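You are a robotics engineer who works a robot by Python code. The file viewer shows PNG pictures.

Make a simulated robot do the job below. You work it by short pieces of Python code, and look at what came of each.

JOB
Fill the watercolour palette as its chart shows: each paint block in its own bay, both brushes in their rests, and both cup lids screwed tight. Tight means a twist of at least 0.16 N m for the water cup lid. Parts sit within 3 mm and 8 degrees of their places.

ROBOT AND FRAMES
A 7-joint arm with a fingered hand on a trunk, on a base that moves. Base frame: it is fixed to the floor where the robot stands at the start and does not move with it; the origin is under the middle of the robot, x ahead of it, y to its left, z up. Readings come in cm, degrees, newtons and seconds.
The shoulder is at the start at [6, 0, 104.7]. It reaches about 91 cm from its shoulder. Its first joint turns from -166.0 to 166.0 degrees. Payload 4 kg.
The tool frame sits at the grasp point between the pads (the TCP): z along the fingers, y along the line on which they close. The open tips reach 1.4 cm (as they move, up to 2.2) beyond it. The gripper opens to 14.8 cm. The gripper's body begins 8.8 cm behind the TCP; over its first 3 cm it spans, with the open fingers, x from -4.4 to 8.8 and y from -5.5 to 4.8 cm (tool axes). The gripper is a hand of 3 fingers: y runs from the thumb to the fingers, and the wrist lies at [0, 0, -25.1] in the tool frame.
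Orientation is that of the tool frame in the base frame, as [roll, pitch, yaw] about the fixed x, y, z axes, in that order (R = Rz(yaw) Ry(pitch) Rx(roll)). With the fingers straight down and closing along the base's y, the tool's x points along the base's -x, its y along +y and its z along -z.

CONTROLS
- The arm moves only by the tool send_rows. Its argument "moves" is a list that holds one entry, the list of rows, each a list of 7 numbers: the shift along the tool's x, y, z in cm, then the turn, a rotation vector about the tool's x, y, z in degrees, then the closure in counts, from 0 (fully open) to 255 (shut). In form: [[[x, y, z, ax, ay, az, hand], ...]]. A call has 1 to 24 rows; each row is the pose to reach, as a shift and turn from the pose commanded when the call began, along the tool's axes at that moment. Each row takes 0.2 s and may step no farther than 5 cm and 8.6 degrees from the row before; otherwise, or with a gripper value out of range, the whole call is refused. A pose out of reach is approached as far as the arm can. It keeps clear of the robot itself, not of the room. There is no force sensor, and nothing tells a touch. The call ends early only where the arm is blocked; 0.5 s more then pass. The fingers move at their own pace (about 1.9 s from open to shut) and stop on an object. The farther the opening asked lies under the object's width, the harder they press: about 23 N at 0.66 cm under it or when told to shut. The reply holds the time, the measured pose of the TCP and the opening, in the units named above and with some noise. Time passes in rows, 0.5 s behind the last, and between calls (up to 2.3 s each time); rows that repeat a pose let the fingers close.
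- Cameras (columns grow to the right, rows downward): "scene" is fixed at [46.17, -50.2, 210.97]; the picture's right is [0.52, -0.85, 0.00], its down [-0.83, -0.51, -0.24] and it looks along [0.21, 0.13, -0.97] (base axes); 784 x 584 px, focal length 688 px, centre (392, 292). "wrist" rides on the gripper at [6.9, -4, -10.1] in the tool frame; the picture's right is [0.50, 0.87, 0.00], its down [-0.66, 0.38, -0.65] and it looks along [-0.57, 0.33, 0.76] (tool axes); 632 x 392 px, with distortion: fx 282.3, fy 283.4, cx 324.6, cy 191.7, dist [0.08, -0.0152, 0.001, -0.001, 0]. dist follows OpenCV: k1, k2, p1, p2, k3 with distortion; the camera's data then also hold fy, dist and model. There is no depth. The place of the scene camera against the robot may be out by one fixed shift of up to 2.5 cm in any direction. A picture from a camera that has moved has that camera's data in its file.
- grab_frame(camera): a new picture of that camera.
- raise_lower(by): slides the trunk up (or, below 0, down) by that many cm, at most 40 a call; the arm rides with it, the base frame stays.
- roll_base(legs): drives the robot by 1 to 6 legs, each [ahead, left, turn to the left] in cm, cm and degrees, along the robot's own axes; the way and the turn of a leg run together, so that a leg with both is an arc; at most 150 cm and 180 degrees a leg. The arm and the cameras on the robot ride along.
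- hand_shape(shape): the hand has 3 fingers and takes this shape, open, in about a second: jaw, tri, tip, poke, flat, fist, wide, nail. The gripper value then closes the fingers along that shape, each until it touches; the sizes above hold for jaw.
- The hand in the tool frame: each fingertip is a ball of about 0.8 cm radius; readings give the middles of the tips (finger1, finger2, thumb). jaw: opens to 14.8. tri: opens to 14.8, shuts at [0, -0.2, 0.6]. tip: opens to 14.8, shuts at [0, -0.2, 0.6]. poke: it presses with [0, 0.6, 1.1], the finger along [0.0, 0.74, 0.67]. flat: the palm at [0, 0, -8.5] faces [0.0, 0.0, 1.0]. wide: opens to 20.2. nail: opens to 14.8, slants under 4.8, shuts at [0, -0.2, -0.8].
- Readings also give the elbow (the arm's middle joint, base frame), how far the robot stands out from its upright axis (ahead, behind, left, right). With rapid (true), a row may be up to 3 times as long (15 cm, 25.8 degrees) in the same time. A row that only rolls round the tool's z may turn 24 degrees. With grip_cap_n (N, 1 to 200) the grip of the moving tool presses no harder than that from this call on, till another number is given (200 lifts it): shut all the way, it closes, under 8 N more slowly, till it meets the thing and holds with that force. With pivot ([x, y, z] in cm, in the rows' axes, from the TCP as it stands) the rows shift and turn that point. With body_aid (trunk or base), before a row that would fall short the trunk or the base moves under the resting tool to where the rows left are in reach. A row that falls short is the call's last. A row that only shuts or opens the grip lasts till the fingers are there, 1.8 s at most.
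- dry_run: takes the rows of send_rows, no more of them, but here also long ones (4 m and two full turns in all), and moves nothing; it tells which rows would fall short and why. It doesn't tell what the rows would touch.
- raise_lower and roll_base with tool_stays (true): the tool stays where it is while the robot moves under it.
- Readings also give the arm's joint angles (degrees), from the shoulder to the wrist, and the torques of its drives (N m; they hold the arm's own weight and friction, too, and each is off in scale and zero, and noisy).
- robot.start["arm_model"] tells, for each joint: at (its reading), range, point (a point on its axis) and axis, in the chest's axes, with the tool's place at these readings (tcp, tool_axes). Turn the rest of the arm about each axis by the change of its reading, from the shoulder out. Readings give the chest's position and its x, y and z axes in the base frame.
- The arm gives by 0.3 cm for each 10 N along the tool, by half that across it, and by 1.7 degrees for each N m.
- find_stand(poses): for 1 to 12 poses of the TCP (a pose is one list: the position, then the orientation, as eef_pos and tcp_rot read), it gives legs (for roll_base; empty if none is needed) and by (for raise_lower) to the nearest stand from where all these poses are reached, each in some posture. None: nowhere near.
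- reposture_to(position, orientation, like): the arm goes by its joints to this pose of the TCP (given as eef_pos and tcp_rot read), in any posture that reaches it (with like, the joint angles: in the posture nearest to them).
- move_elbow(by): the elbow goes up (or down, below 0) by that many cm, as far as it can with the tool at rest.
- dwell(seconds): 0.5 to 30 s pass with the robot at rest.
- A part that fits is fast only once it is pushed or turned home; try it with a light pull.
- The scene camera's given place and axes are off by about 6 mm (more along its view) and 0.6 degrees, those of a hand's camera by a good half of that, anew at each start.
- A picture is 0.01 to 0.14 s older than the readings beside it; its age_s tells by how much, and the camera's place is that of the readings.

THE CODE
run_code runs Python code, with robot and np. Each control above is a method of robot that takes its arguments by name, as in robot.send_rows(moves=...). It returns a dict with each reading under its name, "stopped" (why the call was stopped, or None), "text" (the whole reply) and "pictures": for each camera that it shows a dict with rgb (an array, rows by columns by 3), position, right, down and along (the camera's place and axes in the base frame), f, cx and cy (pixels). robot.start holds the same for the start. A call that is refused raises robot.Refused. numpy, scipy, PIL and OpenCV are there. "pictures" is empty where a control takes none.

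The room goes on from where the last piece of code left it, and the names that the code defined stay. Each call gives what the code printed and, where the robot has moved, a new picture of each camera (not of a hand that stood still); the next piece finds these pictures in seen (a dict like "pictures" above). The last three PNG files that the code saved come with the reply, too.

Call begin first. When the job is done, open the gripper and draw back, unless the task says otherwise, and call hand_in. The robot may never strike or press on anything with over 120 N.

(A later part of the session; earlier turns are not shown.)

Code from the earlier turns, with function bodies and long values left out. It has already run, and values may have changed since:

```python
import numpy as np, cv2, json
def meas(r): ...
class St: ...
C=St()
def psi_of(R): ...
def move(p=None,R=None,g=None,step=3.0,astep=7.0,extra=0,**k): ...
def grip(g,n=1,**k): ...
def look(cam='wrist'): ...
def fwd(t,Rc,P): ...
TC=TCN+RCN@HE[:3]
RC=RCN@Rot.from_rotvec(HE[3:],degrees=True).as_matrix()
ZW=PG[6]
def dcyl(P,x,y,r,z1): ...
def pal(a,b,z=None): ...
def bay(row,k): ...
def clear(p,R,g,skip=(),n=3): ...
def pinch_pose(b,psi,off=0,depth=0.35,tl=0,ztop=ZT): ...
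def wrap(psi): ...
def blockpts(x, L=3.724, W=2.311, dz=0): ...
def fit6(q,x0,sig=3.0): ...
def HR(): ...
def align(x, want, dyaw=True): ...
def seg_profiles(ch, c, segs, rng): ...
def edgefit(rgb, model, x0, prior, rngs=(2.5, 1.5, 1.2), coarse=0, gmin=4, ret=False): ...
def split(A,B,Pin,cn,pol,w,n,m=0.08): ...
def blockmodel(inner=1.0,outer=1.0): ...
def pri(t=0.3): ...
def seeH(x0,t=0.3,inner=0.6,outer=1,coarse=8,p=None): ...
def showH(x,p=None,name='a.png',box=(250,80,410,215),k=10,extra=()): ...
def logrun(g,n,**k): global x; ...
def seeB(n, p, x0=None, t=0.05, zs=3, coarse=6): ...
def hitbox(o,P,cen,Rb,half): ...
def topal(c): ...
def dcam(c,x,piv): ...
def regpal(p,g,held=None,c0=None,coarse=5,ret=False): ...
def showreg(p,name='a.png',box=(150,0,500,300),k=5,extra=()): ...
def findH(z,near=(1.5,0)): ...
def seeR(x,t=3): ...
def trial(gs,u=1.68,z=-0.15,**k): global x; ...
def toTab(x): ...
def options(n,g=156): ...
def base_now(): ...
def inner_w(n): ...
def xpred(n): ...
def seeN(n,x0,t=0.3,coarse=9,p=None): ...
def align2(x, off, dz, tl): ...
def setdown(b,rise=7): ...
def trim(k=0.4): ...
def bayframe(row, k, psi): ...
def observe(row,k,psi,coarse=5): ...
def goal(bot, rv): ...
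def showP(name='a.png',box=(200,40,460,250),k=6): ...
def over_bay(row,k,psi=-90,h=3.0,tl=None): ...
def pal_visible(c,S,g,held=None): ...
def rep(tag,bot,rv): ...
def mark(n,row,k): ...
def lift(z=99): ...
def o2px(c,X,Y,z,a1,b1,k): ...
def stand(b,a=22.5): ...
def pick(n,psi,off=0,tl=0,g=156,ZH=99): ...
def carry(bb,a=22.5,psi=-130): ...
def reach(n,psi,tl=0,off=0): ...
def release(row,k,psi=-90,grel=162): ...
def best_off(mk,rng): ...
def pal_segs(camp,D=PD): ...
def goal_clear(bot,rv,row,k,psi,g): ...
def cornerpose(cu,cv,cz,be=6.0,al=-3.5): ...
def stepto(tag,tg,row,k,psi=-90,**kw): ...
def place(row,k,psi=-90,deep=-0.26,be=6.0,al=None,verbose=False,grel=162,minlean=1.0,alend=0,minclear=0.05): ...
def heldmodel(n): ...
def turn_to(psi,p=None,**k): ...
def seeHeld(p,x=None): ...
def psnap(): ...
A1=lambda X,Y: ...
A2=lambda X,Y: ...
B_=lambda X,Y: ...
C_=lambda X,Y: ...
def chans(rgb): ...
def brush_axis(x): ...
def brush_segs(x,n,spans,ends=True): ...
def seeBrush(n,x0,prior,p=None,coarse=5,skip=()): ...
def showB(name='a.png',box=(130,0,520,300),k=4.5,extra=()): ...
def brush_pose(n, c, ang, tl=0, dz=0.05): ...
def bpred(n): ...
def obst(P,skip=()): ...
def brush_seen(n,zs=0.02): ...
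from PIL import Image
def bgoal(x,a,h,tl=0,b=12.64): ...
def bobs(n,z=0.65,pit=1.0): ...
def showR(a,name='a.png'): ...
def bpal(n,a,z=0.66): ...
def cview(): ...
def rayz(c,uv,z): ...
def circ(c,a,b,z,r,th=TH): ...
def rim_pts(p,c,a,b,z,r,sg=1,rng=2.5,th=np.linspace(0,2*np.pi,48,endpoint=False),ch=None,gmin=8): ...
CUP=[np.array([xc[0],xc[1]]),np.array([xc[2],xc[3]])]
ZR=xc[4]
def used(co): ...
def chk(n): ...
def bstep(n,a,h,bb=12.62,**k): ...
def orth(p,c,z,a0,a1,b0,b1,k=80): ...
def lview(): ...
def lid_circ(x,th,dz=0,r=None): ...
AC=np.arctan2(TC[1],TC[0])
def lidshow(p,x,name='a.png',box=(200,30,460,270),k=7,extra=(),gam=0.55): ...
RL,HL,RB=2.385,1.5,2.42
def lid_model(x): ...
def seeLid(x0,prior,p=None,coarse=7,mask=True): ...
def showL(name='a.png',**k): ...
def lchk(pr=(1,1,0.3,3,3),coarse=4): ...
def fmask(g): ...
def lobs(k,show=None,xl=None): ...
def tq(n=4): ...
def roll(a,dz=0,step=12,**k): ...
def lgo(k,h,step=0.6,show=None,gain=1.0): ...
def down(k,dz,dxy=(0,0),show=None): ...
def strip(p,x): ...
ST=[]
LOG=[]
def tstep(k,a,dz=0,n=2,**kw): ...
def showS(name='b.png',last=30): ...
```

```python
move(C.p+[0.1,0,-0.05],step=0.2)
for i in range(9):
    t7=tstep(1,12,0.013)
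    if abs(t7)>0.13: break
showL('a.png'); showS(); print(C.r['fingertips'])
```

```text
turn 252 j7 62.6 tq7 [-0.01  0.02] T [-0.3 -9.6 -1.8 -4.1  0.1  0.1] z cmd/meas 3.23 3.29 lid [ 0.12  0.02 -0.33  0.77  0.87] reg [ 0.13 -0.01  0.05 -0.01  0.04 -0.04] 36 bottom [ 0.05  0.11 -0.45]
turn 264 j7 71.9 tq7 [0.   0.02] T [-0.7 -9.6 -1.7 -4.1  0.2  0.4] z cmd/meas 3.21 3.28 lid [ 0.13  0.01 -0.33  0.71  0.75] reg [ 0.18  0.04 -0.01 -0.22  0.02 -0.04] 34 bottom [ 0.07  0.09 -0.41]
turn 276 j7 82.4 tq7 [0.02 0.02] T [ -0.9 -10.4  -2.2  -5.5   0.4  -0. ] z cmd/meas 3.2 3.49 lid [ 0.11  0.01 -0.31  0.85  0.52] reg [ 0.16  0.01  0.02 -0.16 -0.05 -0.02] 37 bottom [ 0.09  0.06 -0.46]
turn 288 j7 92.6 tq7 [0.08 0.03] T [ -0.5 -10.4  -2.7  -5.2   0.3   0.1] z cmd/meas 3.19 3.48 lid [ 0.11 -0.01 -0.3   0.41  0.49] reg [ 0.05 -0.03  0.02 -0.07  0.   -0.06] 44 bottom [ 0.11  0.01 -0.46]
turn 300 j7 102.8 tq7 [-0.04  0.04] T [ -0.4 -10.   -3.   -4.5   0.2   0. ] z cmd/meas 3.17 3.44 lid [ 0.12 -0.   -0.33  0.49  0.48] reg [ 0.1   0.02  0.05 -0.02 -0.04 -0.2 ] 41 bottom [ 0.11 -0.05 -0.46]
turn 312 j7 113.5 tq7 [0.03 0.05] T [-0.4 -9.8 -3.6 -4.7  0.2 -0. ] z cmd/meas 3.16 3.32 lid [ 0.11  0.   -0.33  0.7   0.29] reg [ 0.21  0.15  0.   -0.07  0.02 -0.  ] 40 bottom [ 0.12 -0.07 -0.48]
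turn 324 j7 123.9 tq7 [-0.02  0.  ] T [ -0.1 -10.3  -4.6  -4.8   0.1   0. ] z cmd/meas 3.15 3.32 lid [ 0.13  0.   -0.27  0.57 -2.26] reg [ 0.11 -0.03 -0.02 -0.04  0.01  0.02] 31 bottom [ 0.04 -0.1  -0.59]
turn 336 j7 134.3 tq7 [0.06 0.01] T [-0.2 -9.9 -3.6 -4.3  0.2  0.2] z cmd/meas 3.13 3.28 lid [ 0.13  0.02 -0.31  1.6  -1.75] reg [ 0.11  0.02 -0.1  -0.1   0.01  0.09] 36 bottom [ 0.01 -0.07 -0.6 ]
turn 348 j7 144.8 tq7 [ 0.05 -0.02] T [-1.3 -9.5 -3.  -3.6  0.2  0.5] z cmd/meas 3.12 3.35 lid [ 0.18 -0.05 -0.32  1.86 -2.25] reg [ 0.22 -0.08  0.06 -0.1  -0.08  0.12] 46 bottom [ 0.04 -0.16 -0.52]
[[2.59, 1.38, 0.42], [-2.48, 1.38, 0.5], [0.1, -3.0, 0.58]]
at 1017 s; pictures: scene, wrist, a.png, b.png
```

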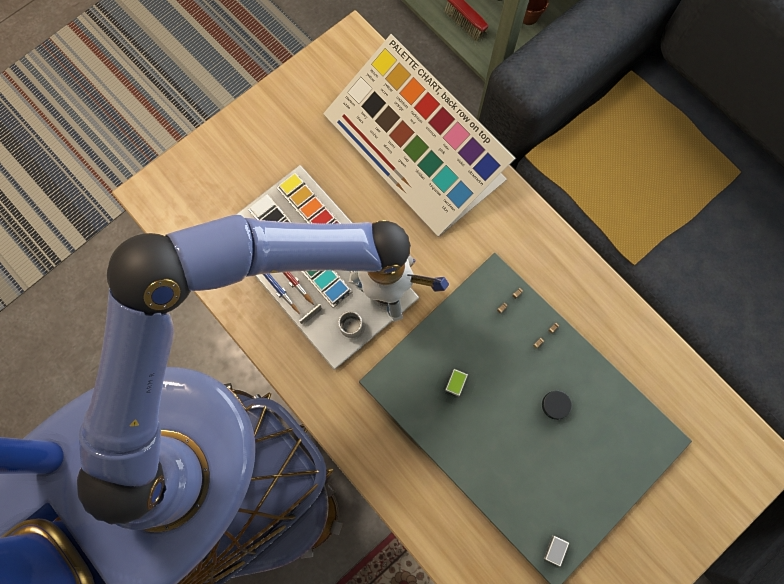

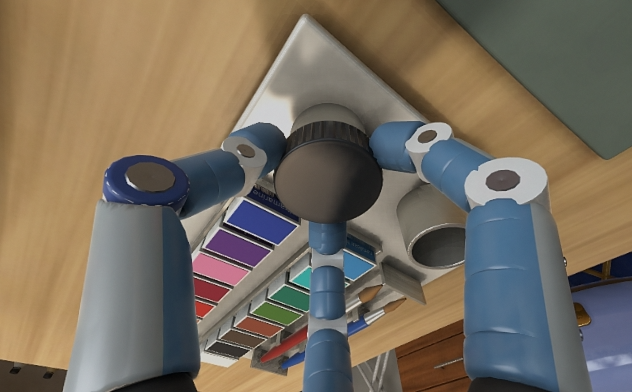

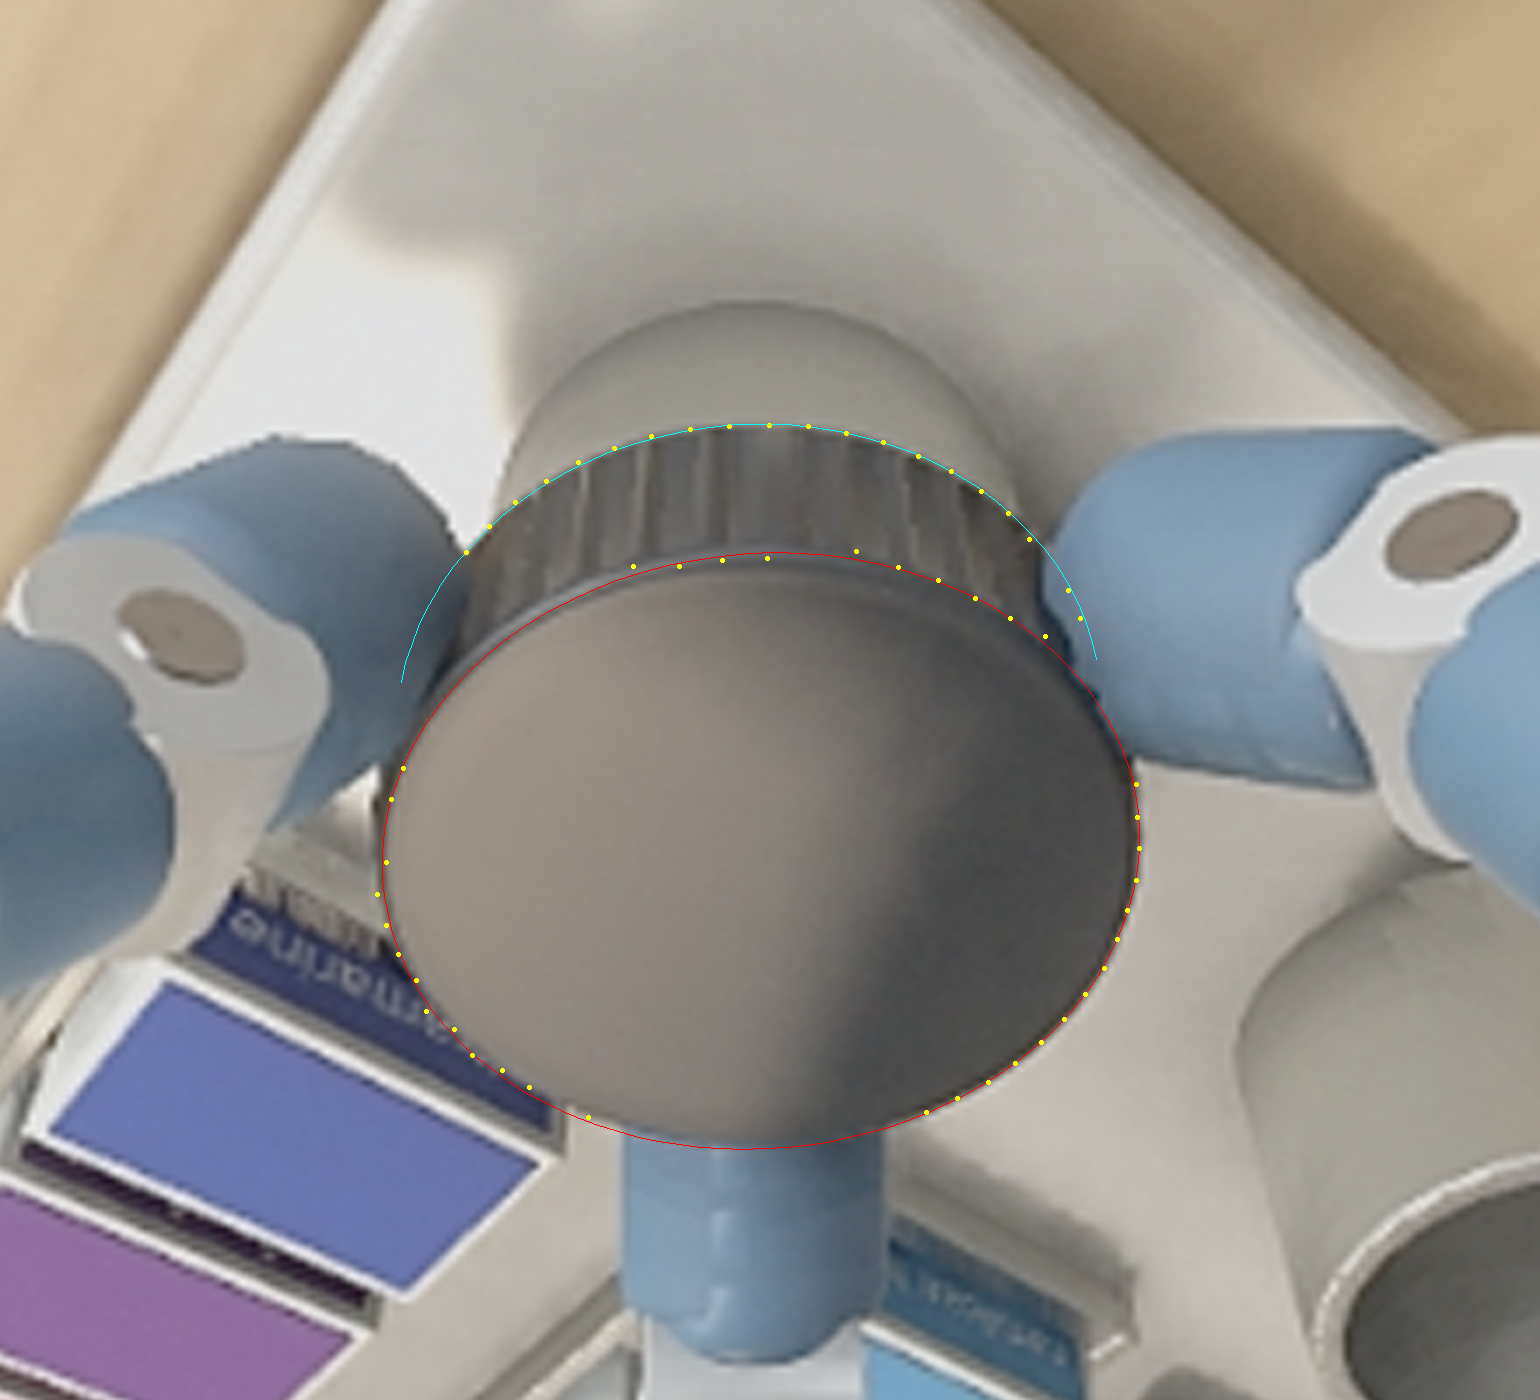

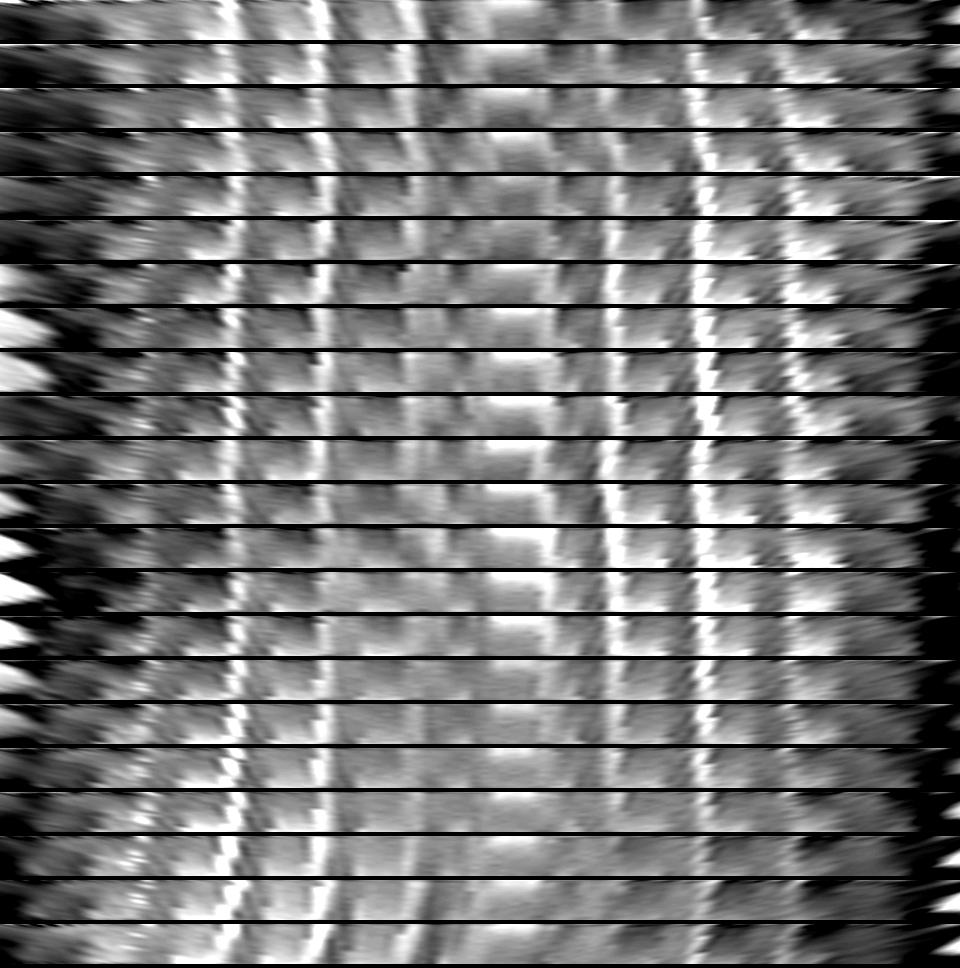

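```python
t7=tstep(1,12,0.01)
def regrip(k,back,cap=10,zt=None):
    # unload, open, wind back, re-centre, close
    pm,_=meas(C.r); move(C.p+[0,0,0.15],step=0.2); grip(166); grip(154)
    roll(-back,step=20); move(None,psi_of(C.R))
    C.ls=(np.r_[0.1,-0.06,-0.25,0,1.5],None); d=lobs(k); x=C.ls[0]
    off=x[:3]-np.array([0.09,-0.06,-0.15])
    if np.linalg.norm(off)>0.1: move(C.p+C.R@off,step=0.2); C.ls=(np.r_[0.1,-0.06,-0.15,0,1.5],None); d=lobs(k)
    grip(161,grip_cap_n=cap); grip(168); grip(175); grip(182); d=lobs(k); T=tq(2); print(T.mean(0).round(2),C.r['fingertips'],C.r['joint angles'])
regrip(1,330); showL('a.png')
```

```text
turn 360 j7 155.3 tq7 [0.05 0.02] T [-1.3 -9.7 -3.3 -4.   0.3  0.4] z cmd/meas 3.11 3.32 lid [ 0.15 -0.05 -0.31 -0.26 -2.08] reg [ 0.22  0.07 -0.06 -0.1   0.04  0.22] 47 bottom [ 0.05 -0.11 -0.61]
1023.8 lid [ 0.19 -0.12 -0.23 -0.47  1.63] 0.2 reg [ 0.04 -0.01  0.02  0.1  -0.03  0.07] 0.14 43 | axis [-0.01  0.13] tcp z 3.4 lid bottom [-0.02 -0.09 -0.56] lean [-0.05 -0.21] 
1024.3 lid [ 0.09 -0.02 -0.25 -0.15  1.52] 0.18 reg [ 0.06 -0.04  0.03  0.02 -0.06  0.02] 0.13 42 | axis [ 0.01 -0.02] tcp z 3.37 lid bottom [-0.03 -0.1  -0.58] lean [-0.09 -0.12] 
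1027.2 lid [ 0.05 -0.03 -0.26  0.1   1.52] 0.14 reg [ 0.07 -0.06  0.04  0.02  0.   -0.  ] 0.14 52 | axis [-0.03 -0.06] tcp z 3.37 lid bottom [-0.04 -0.12 -0.57] lean [-0.13 -0.12] 
[  0.86 -11.24   2.86  -5.53  -0.15   0.23   0.01] [[2.46, 1.47, 0.52], [-2.59, 1.51, 0.51], [-0.01, -2.88, 0.54]] [18.9, 38.5, 27.2, 95.9, -21.8, 51.0, -128.3]
at 1028 s; pictures: scene, wrist, a.png
```

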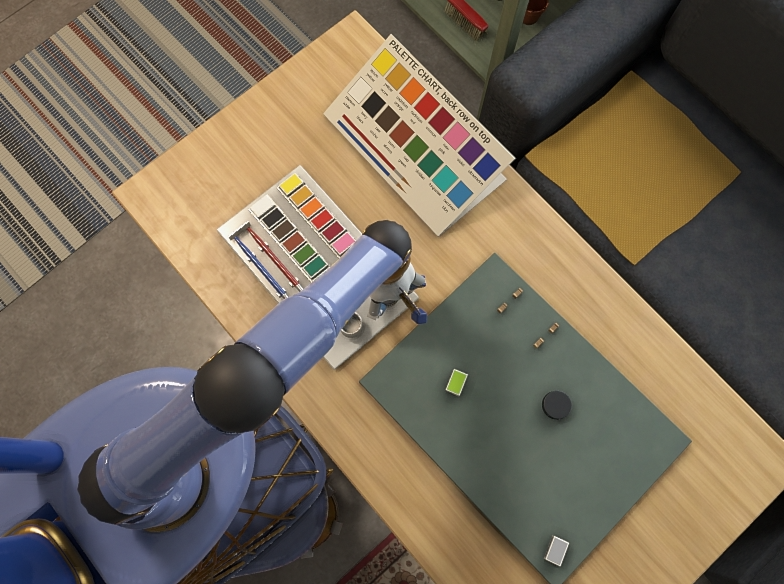

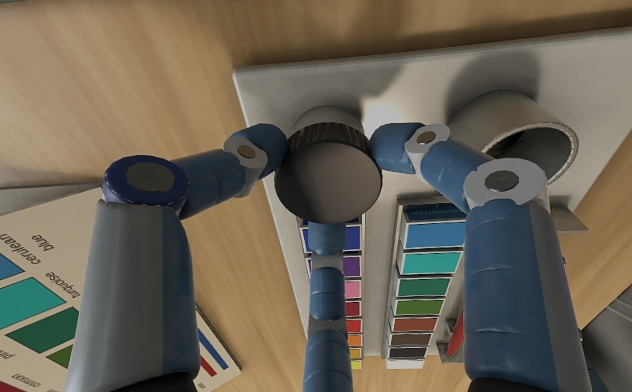

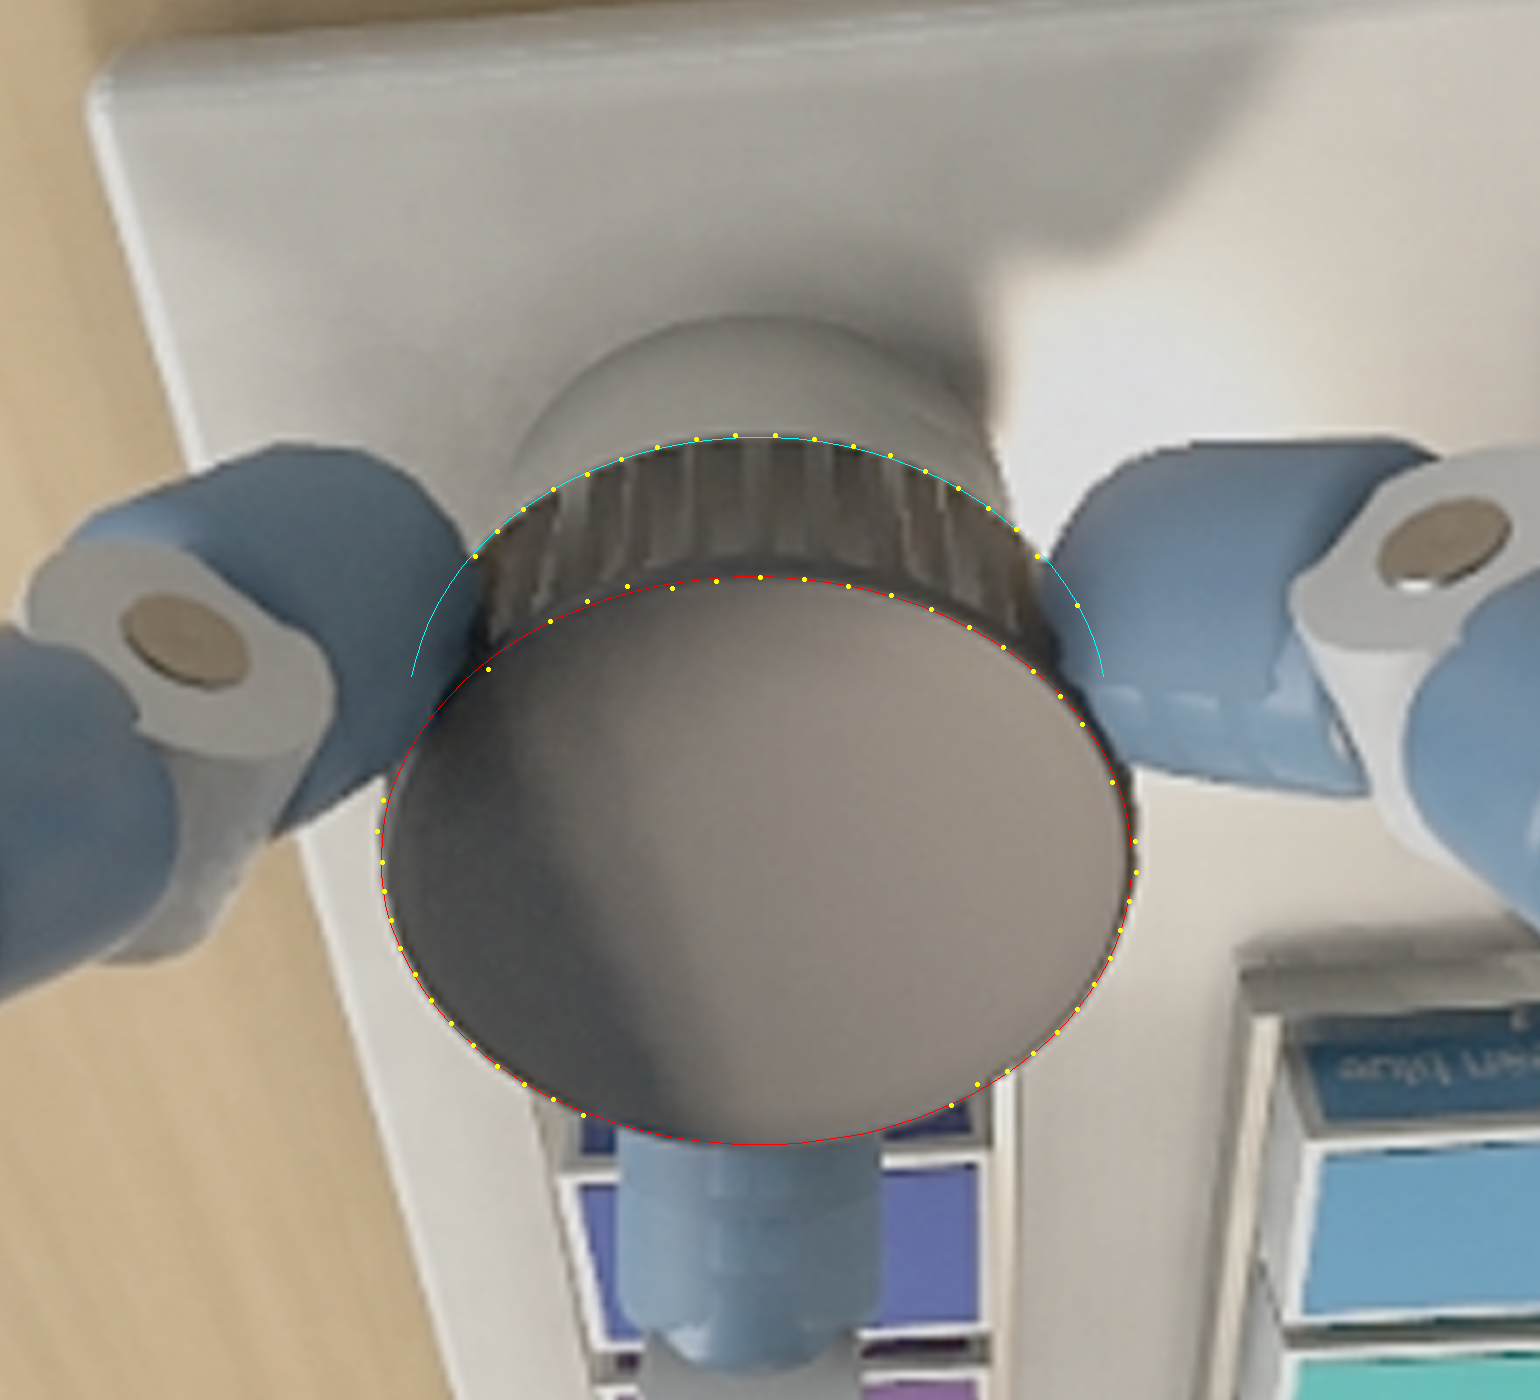

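```python
ST.clear(); ST.append(strip(C.img,C.ls[0])); move(C.p+[0,0,-0.1],step=0.2)
for i in range(14):
    t7=tstep(1,12,0.01)
    if abs(t7)>0.1: break
showL('a.png'); showS(); print(C.r['fingertips'])
```

```text
turn 372 j7 -118.1 tq7 [-0.02 -0.03] T [ -0.  -10.7   3.   -4.9   0.1   0. ] z cmd/meas 3.24 3.18 lid [ 0.08 -0.06 -0.3  -0.55  1.47] reg [ 0.12  0.01 -0.03 -0.02 -0.04 -0.  ] 40 bottom [-0.07 -0.07 -0.58]
turn 384 j7 -107.8 tq7 [ 0.01 -0.02] T [ -0.  -10.5   3.8  -5.4   0.2  -0. ] z cmd/meas 3.23 3.36 lid [ 0.1  -0.06 -0.3  -0.37  1.19] reg [-0.    0.01 -0.12 -0.02  0.   -0.24] 37 bottom [-0.11 -0.06 -0.58]
turn 396 j7 -97.4 tq7 [-0.01 -0.03] T [  0.2 -11.6   2.5  -6.2   0.    0. ] z cmd/meas 3.22 3.38 lid [ 0.1  -0.04 -0.26 -0.31  0.92] reg [ 0.11 -0.01  0.   -0.01 -0.32 -0.01] 45 bottom [-0.14 -0.09 -0.58]
turn 408 j7 -87.1 tq7 [ 0.02 -0.01] T [ -0.7 -11.3   3.1  -5.1   0.3   0.3] z cmd/meas 3.21 3.37 lid [ 0.08 -0.05 -0.26  0.32  0.71] reg [-0.07 -0.19  0.   -0.08 -0.12 -0.2 ] 43 bottom [-0.2  -0.14 -0.49]
turn 420 j7 -76.7 tq7 [0.06 0.01] T [ -0.4 -10.5   2.2  -4.2   0.2   0.4] z cmd/meas 3.2 3.33 lid [ 0.05 -0.03 -0.3   1.03  0.81] reg [-0.02 -0.16  0.07 -0.    0.08 -0.02] 34 bottom [-0.16 -0.06 -0.58]
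turn 432 j7 -66.4 tq7 [0.04 0.02] T [ -0.9 -10.7   2.4  -4.6   0.3   0.4] z cmd/meas 3.19 3.32 lid [ 0.05 -0.04 -0.31  1.15  0.96] reg [ 0.19  0.11 -0.    0.03  0.03  0.05] 26 bottom [-0.16  0.01 -0.61]
turn 444 j7 -56.1 tq7 [ 0.01 -0.02] T [  0.  -10.7   1.4  -5.2   0.1   0.1] z cmd/meas 3.18 3.31 lid [ 0.07 -0.02 -0.29  1.29  0.24] reg [-0.02 -0.04  0.06  0.02  0.09  0.12] 21 bottom [-0.16  0.02 -0.63]
turn 456 j7 -45.9 tq7 [ 0.03 -0.01] T [ -0.  -11.5   1.7  -6.    0.1   0.1] z cmd/meas 3.17 3.34 lid [ 0.08  0.04 -0.26  1.23  0.16] reg [ 0.03  0.    0.05  0.01  0.08 -0.1 ] 19 bottom [-0.16  0.07 -0.64]
turn 468 j7 -35.8 tq7 [ 0.04 -0.01] T [  0.3 -11.1   0.2  -5.5  -0.   -0. ] z cmd/meas 3.16 3.31 lid [ 0.09  0.04 -0.26  0.95  0.05] reg [ 0.04  0.07  0.   -0.01  0.04 -0.26] 19 bottom [-0.17  0.1  -0.68]
turn 480 j7 -25.1 tq7 [-0.04 -0.01] T [  0.3 -11.7   0.   -6.2  -0.   -0. ] z cmd/meas 3.15 3.33 lid [ 0.09  0.02 -0.23  0.76  0.13] reg [-0.02  0.04 -0.06 -0.01  0.02 -0.44] 16 bottom [-0.18  0.11 -0.69]
turn 492 j7 -14.8 tq7 [-0.03 -0.01] T [  0.2 -11.1  -0.2  -5.5  -0.   -0.1] z cmd/meas 3.14 3.3 lid [ 0.08  0.01 -0.23  0.33 -0.04] reg [ 0.03  0.02 -0.04  0.08  0.01 -0.14] 15 bottom [-0.14  0.11 -0.7 ]
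turn 504 j7 -4.7 tq7 [ 0.03 -0.01] T [  0.4 -11.   -0.8  -5.2  -0.   -0. ] z cmd/meas 3.13 3.29 lid [ 0.04 -0.01 -0.2  -1.04 -0.56] reg [-0.05  0.    0.18  0.01 -0.16 -0.47] 12 bottom [-0.2   0.11 -0.59]
turn 516 j7 5.9 tq7 [ 0.03 -0.02] T [  0.7 -10.9  -1.7  -5.8  -0.1  -0.2] z cmd/meas 3.12 3.29 lid [ 0.04 -0.02 -0.17 -1.45 -1.81] reg [ 0.03  0.13  0.09  0.01 -0.07 -0.1 ] 9 bottom [-0.12  0.12 -0.72]
turn 528 j7 16.3 tq7 [ 0.   -0.03] T [  0.9 -10.7  -2.3  -4.6  -0.2   0.2] z cmd/meas 3.11 3.28 lid [ 0.11  0.03 -0.22  0.69 -0.83] reg [ 0.02  0.07  0.03  0.03 -0.03  0.06] 13 bottom [-0.06  0.15 -0.66]
[[2.49, 1.45, 0.6], [-2.54, 1.52, 0.57], [-0.01, -2.88, 0.54]]
at 1043 s; pictures: scene, wrist, a.png, b.png
```

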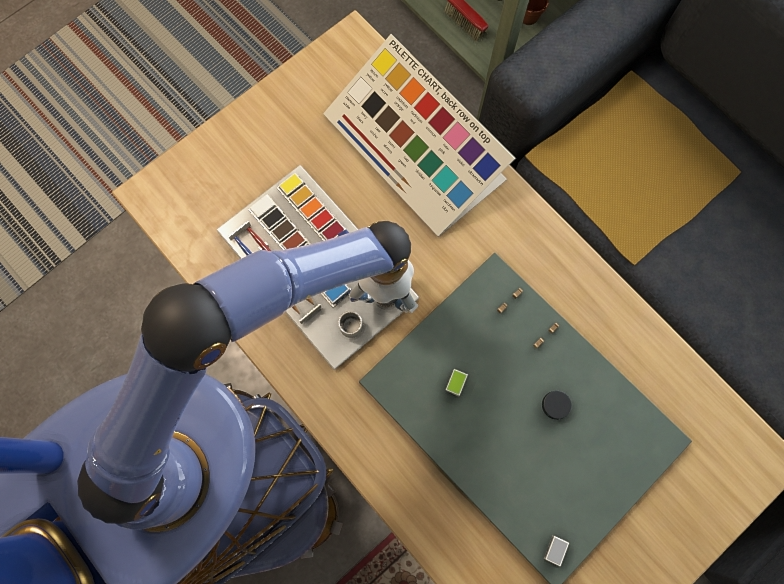

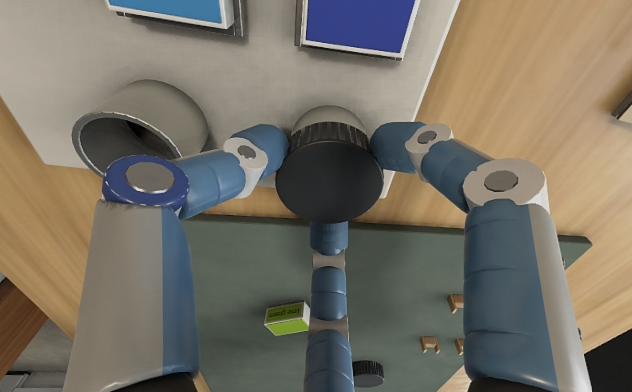

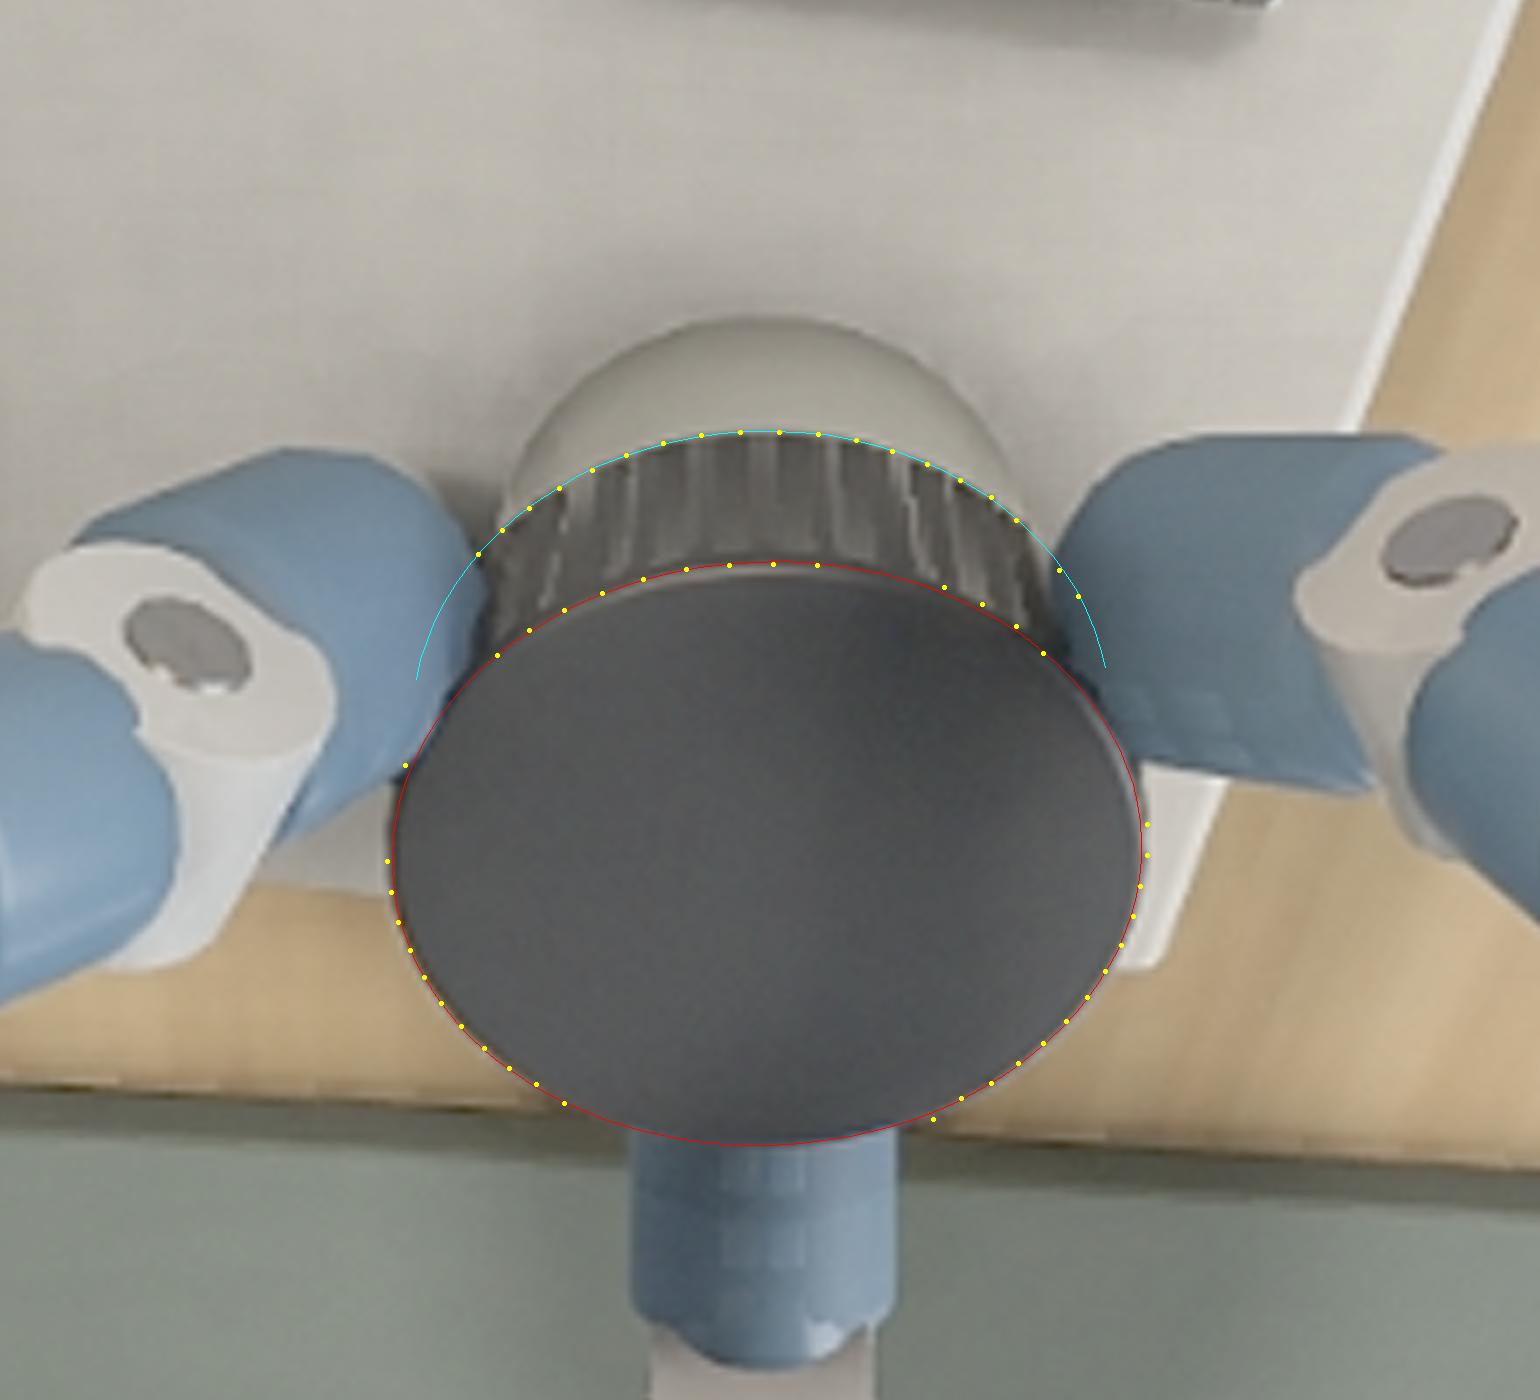

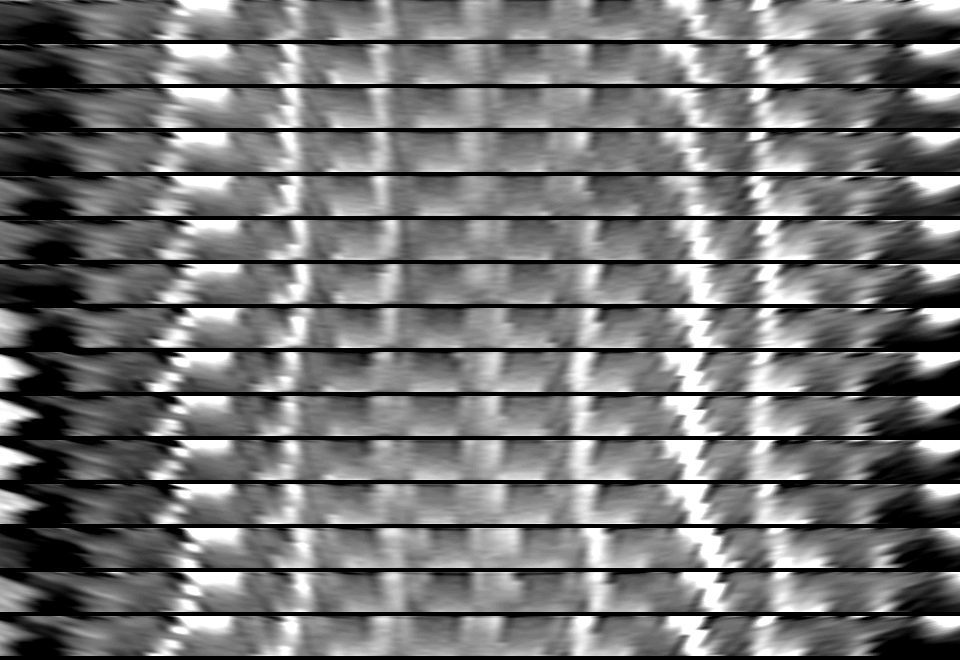

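```python
for i in range(13):
    t7=tstep(1,12,0.012)
    if abs(t7)>0.1: break
showL('a.png'); showS(last=15); print(C.r['fingertips'])
```

```text
turn 540 j7 26.4 tq7 [ 0.01 -0.02] T [  0.2 -11.6  -1.7  -5.7   0.    0. ] z cmd/meas 3.09 3.3 lid [ 0.09 -0.02 -0.24  0.15  1.23] reg [-0.01  0.09 -0.02  0.01 -0.04 -0.02] 15 bottom [-0.04  0.14 -0.72]
turn 552 j7 35.7 tq7 [0.01 0.01] T [  1.3 -10.6  -3.1  -4.5  -0.3   0.3] z cmd/meas 3.08 3.26 lid [ 0.09 -0.02 -0.25 -0.29  1.06] reg [ 0.09  0.09  0.03  0.02  0.02 -0.  ] 21 bottom [-0.05  0.13 -0.77]
turn 564 j7 46.3 tq7 [-0.04  0.01] T [  0.4 -11.8  -3.   -5.9  -0.    0. ] z cmd/meas 3.07 3.27 lid [ 0.07 -0.02 -0.24 -0.04  1.2 ] reg [ 0.03  0.13 -0.01  0.02 -0.06  0.07] 26 bottom [ 0.01  0.14 -0.72]
turn 576 j7 56.6 tq7 [0.01 0.  ] T [ -0.1 -11.7  -2.6  -5.4   0.1   0.2] z cmd/meas 3.06 3.26 lid [ 0.08 -0.01 -0.25  0.05  1.28] reg [ 0.03 -0.16  0.14  0.06  0.   -0.06] 24 bottom [ 0.01 -0.14 -0.75]
turn 588 j7 66.8 tq7 [ 0.   -0.01] T [ -0.2 -11.2  -2.8  -4.7   0.    0.4] z cmd/meas 3.05 3.25 lid [ 0.11  0.01 -0.26  0.74  1.09] reg [ 0.18 -0.   -0.07 -0.1   0.01 -0.03] 33 bottom [ 0.05  0.11 -0.72]
turn 600 j7 77.4 tq7 [-0.02  0.02] T [ -0.6 -10.3  -2.3  -4.4   0.1   0.5] z cmd/meas 3.03 3.24 lid [ 0.11  0.02 -0.28  0.72  0.93] reg [-0.01  0.19 -0.01 -0.11  0.07  0.05] 36 bottom [ 0.06  0.08 -0.73]
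turn 612 j7 87.6 tq7 [-0.01 -0.05] T [  0.1 -10.6  -3.8  -5.2   0.    0.1] z cmd/meas 3.02 3.22 lid [ 0.11  0.01 -0.29  0.68  0.83] reg [ 0.17 -0.03  0.02 -0.11 -0.02 -0.03] 41 bottom [ 0.1   0.04 -0.73]
turn 624 j7 98.0 tq7 [0.02 0.01] T [  0.  -10.5  -3.8  -4.9   0.    0. ] z cmd/meas 3.01 3.21 lid [ 0.11 -0.01 -0.29  0.42  0.69] reg [ 0.18 -0.16  0.09 -0.16 -0.03 -0.06] 45 bottom [ 0.1  -0.01 -0.75]
turn 636 j7 108.4 tq7 [ 0.01 -0.01] T [ -0.7 -10.6  -3.3  -5.5   0.4  -0.1] z cmd/meas 3.0 3.2 lid [ 0.11  0.03 -0.28  0.95  0.63] reg [ 0.1  -0.   -0.01 -0.05 -0.03  0.03] 43 bottom [ 0.1  -0.06 -0.76]
turn 648 j7 119.0 tq7 [-0.01  0.01] T [ -1.1 -10.3  -3.1  -4.5   0.3   0.3] z cmd/meas 2.99 3.2 lid [ 0.14 -0.02 -0.25 -0.87 -0.03] reg [ 0.15 -0.11  0.03 -0.01  0.01  0.04] 41 bottom [ 0.09 -0.03 -0.82]
turn 660 j7 129.3 tq7 [ 0.01 -0.02] T [ -0.4 -10.5  -3.8  -4.7   0.3   0.3] z cmd/meas 2.97 3.21 lid [ 0.1  -0.03 -0.22 -0.76 -0.32] reg [ 0.2   0.01 -0.01 -0.01  0.04  0.11] 38 bottom [ 0.07 -0.03 -0.85]
turn 672 j7 139.7 tq7 [0.03 0.  ] T [ -0.8 -10.3  -4.   -4.4   0.2   0.4] z cmd/meas 2.96 3.06 lid [ 0.13 -0.06 -0.24 -0.28 -1.16] reg [ 0.07  0.    0.04 -0.04 -0.03 -0.01] 38 bottom [ 0.06 -0.08 -0.85]
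turn 684 j7 150.5 tq7 [-0.01  0.01] T [ -1.4 -10.6  -4.1  -4.6   0.4   0.4] z cmd/meas 2.95 3.05 lid [ 0.14 -0.01 -0.19 -0.38 -2.1 ] reg [ 0.12 -0.15  0.05 -0.13 -0.02  0.2 ] 44 bottom [ 0.02 -0.11 -0.9 ]
[[2.41, 1.48, 0.48], [-2.55, 1.4, 0.51], [-0.01, -2.88, 0.54]]
at 1057 s; pictures: scene, wrist, a.png, b.png
```

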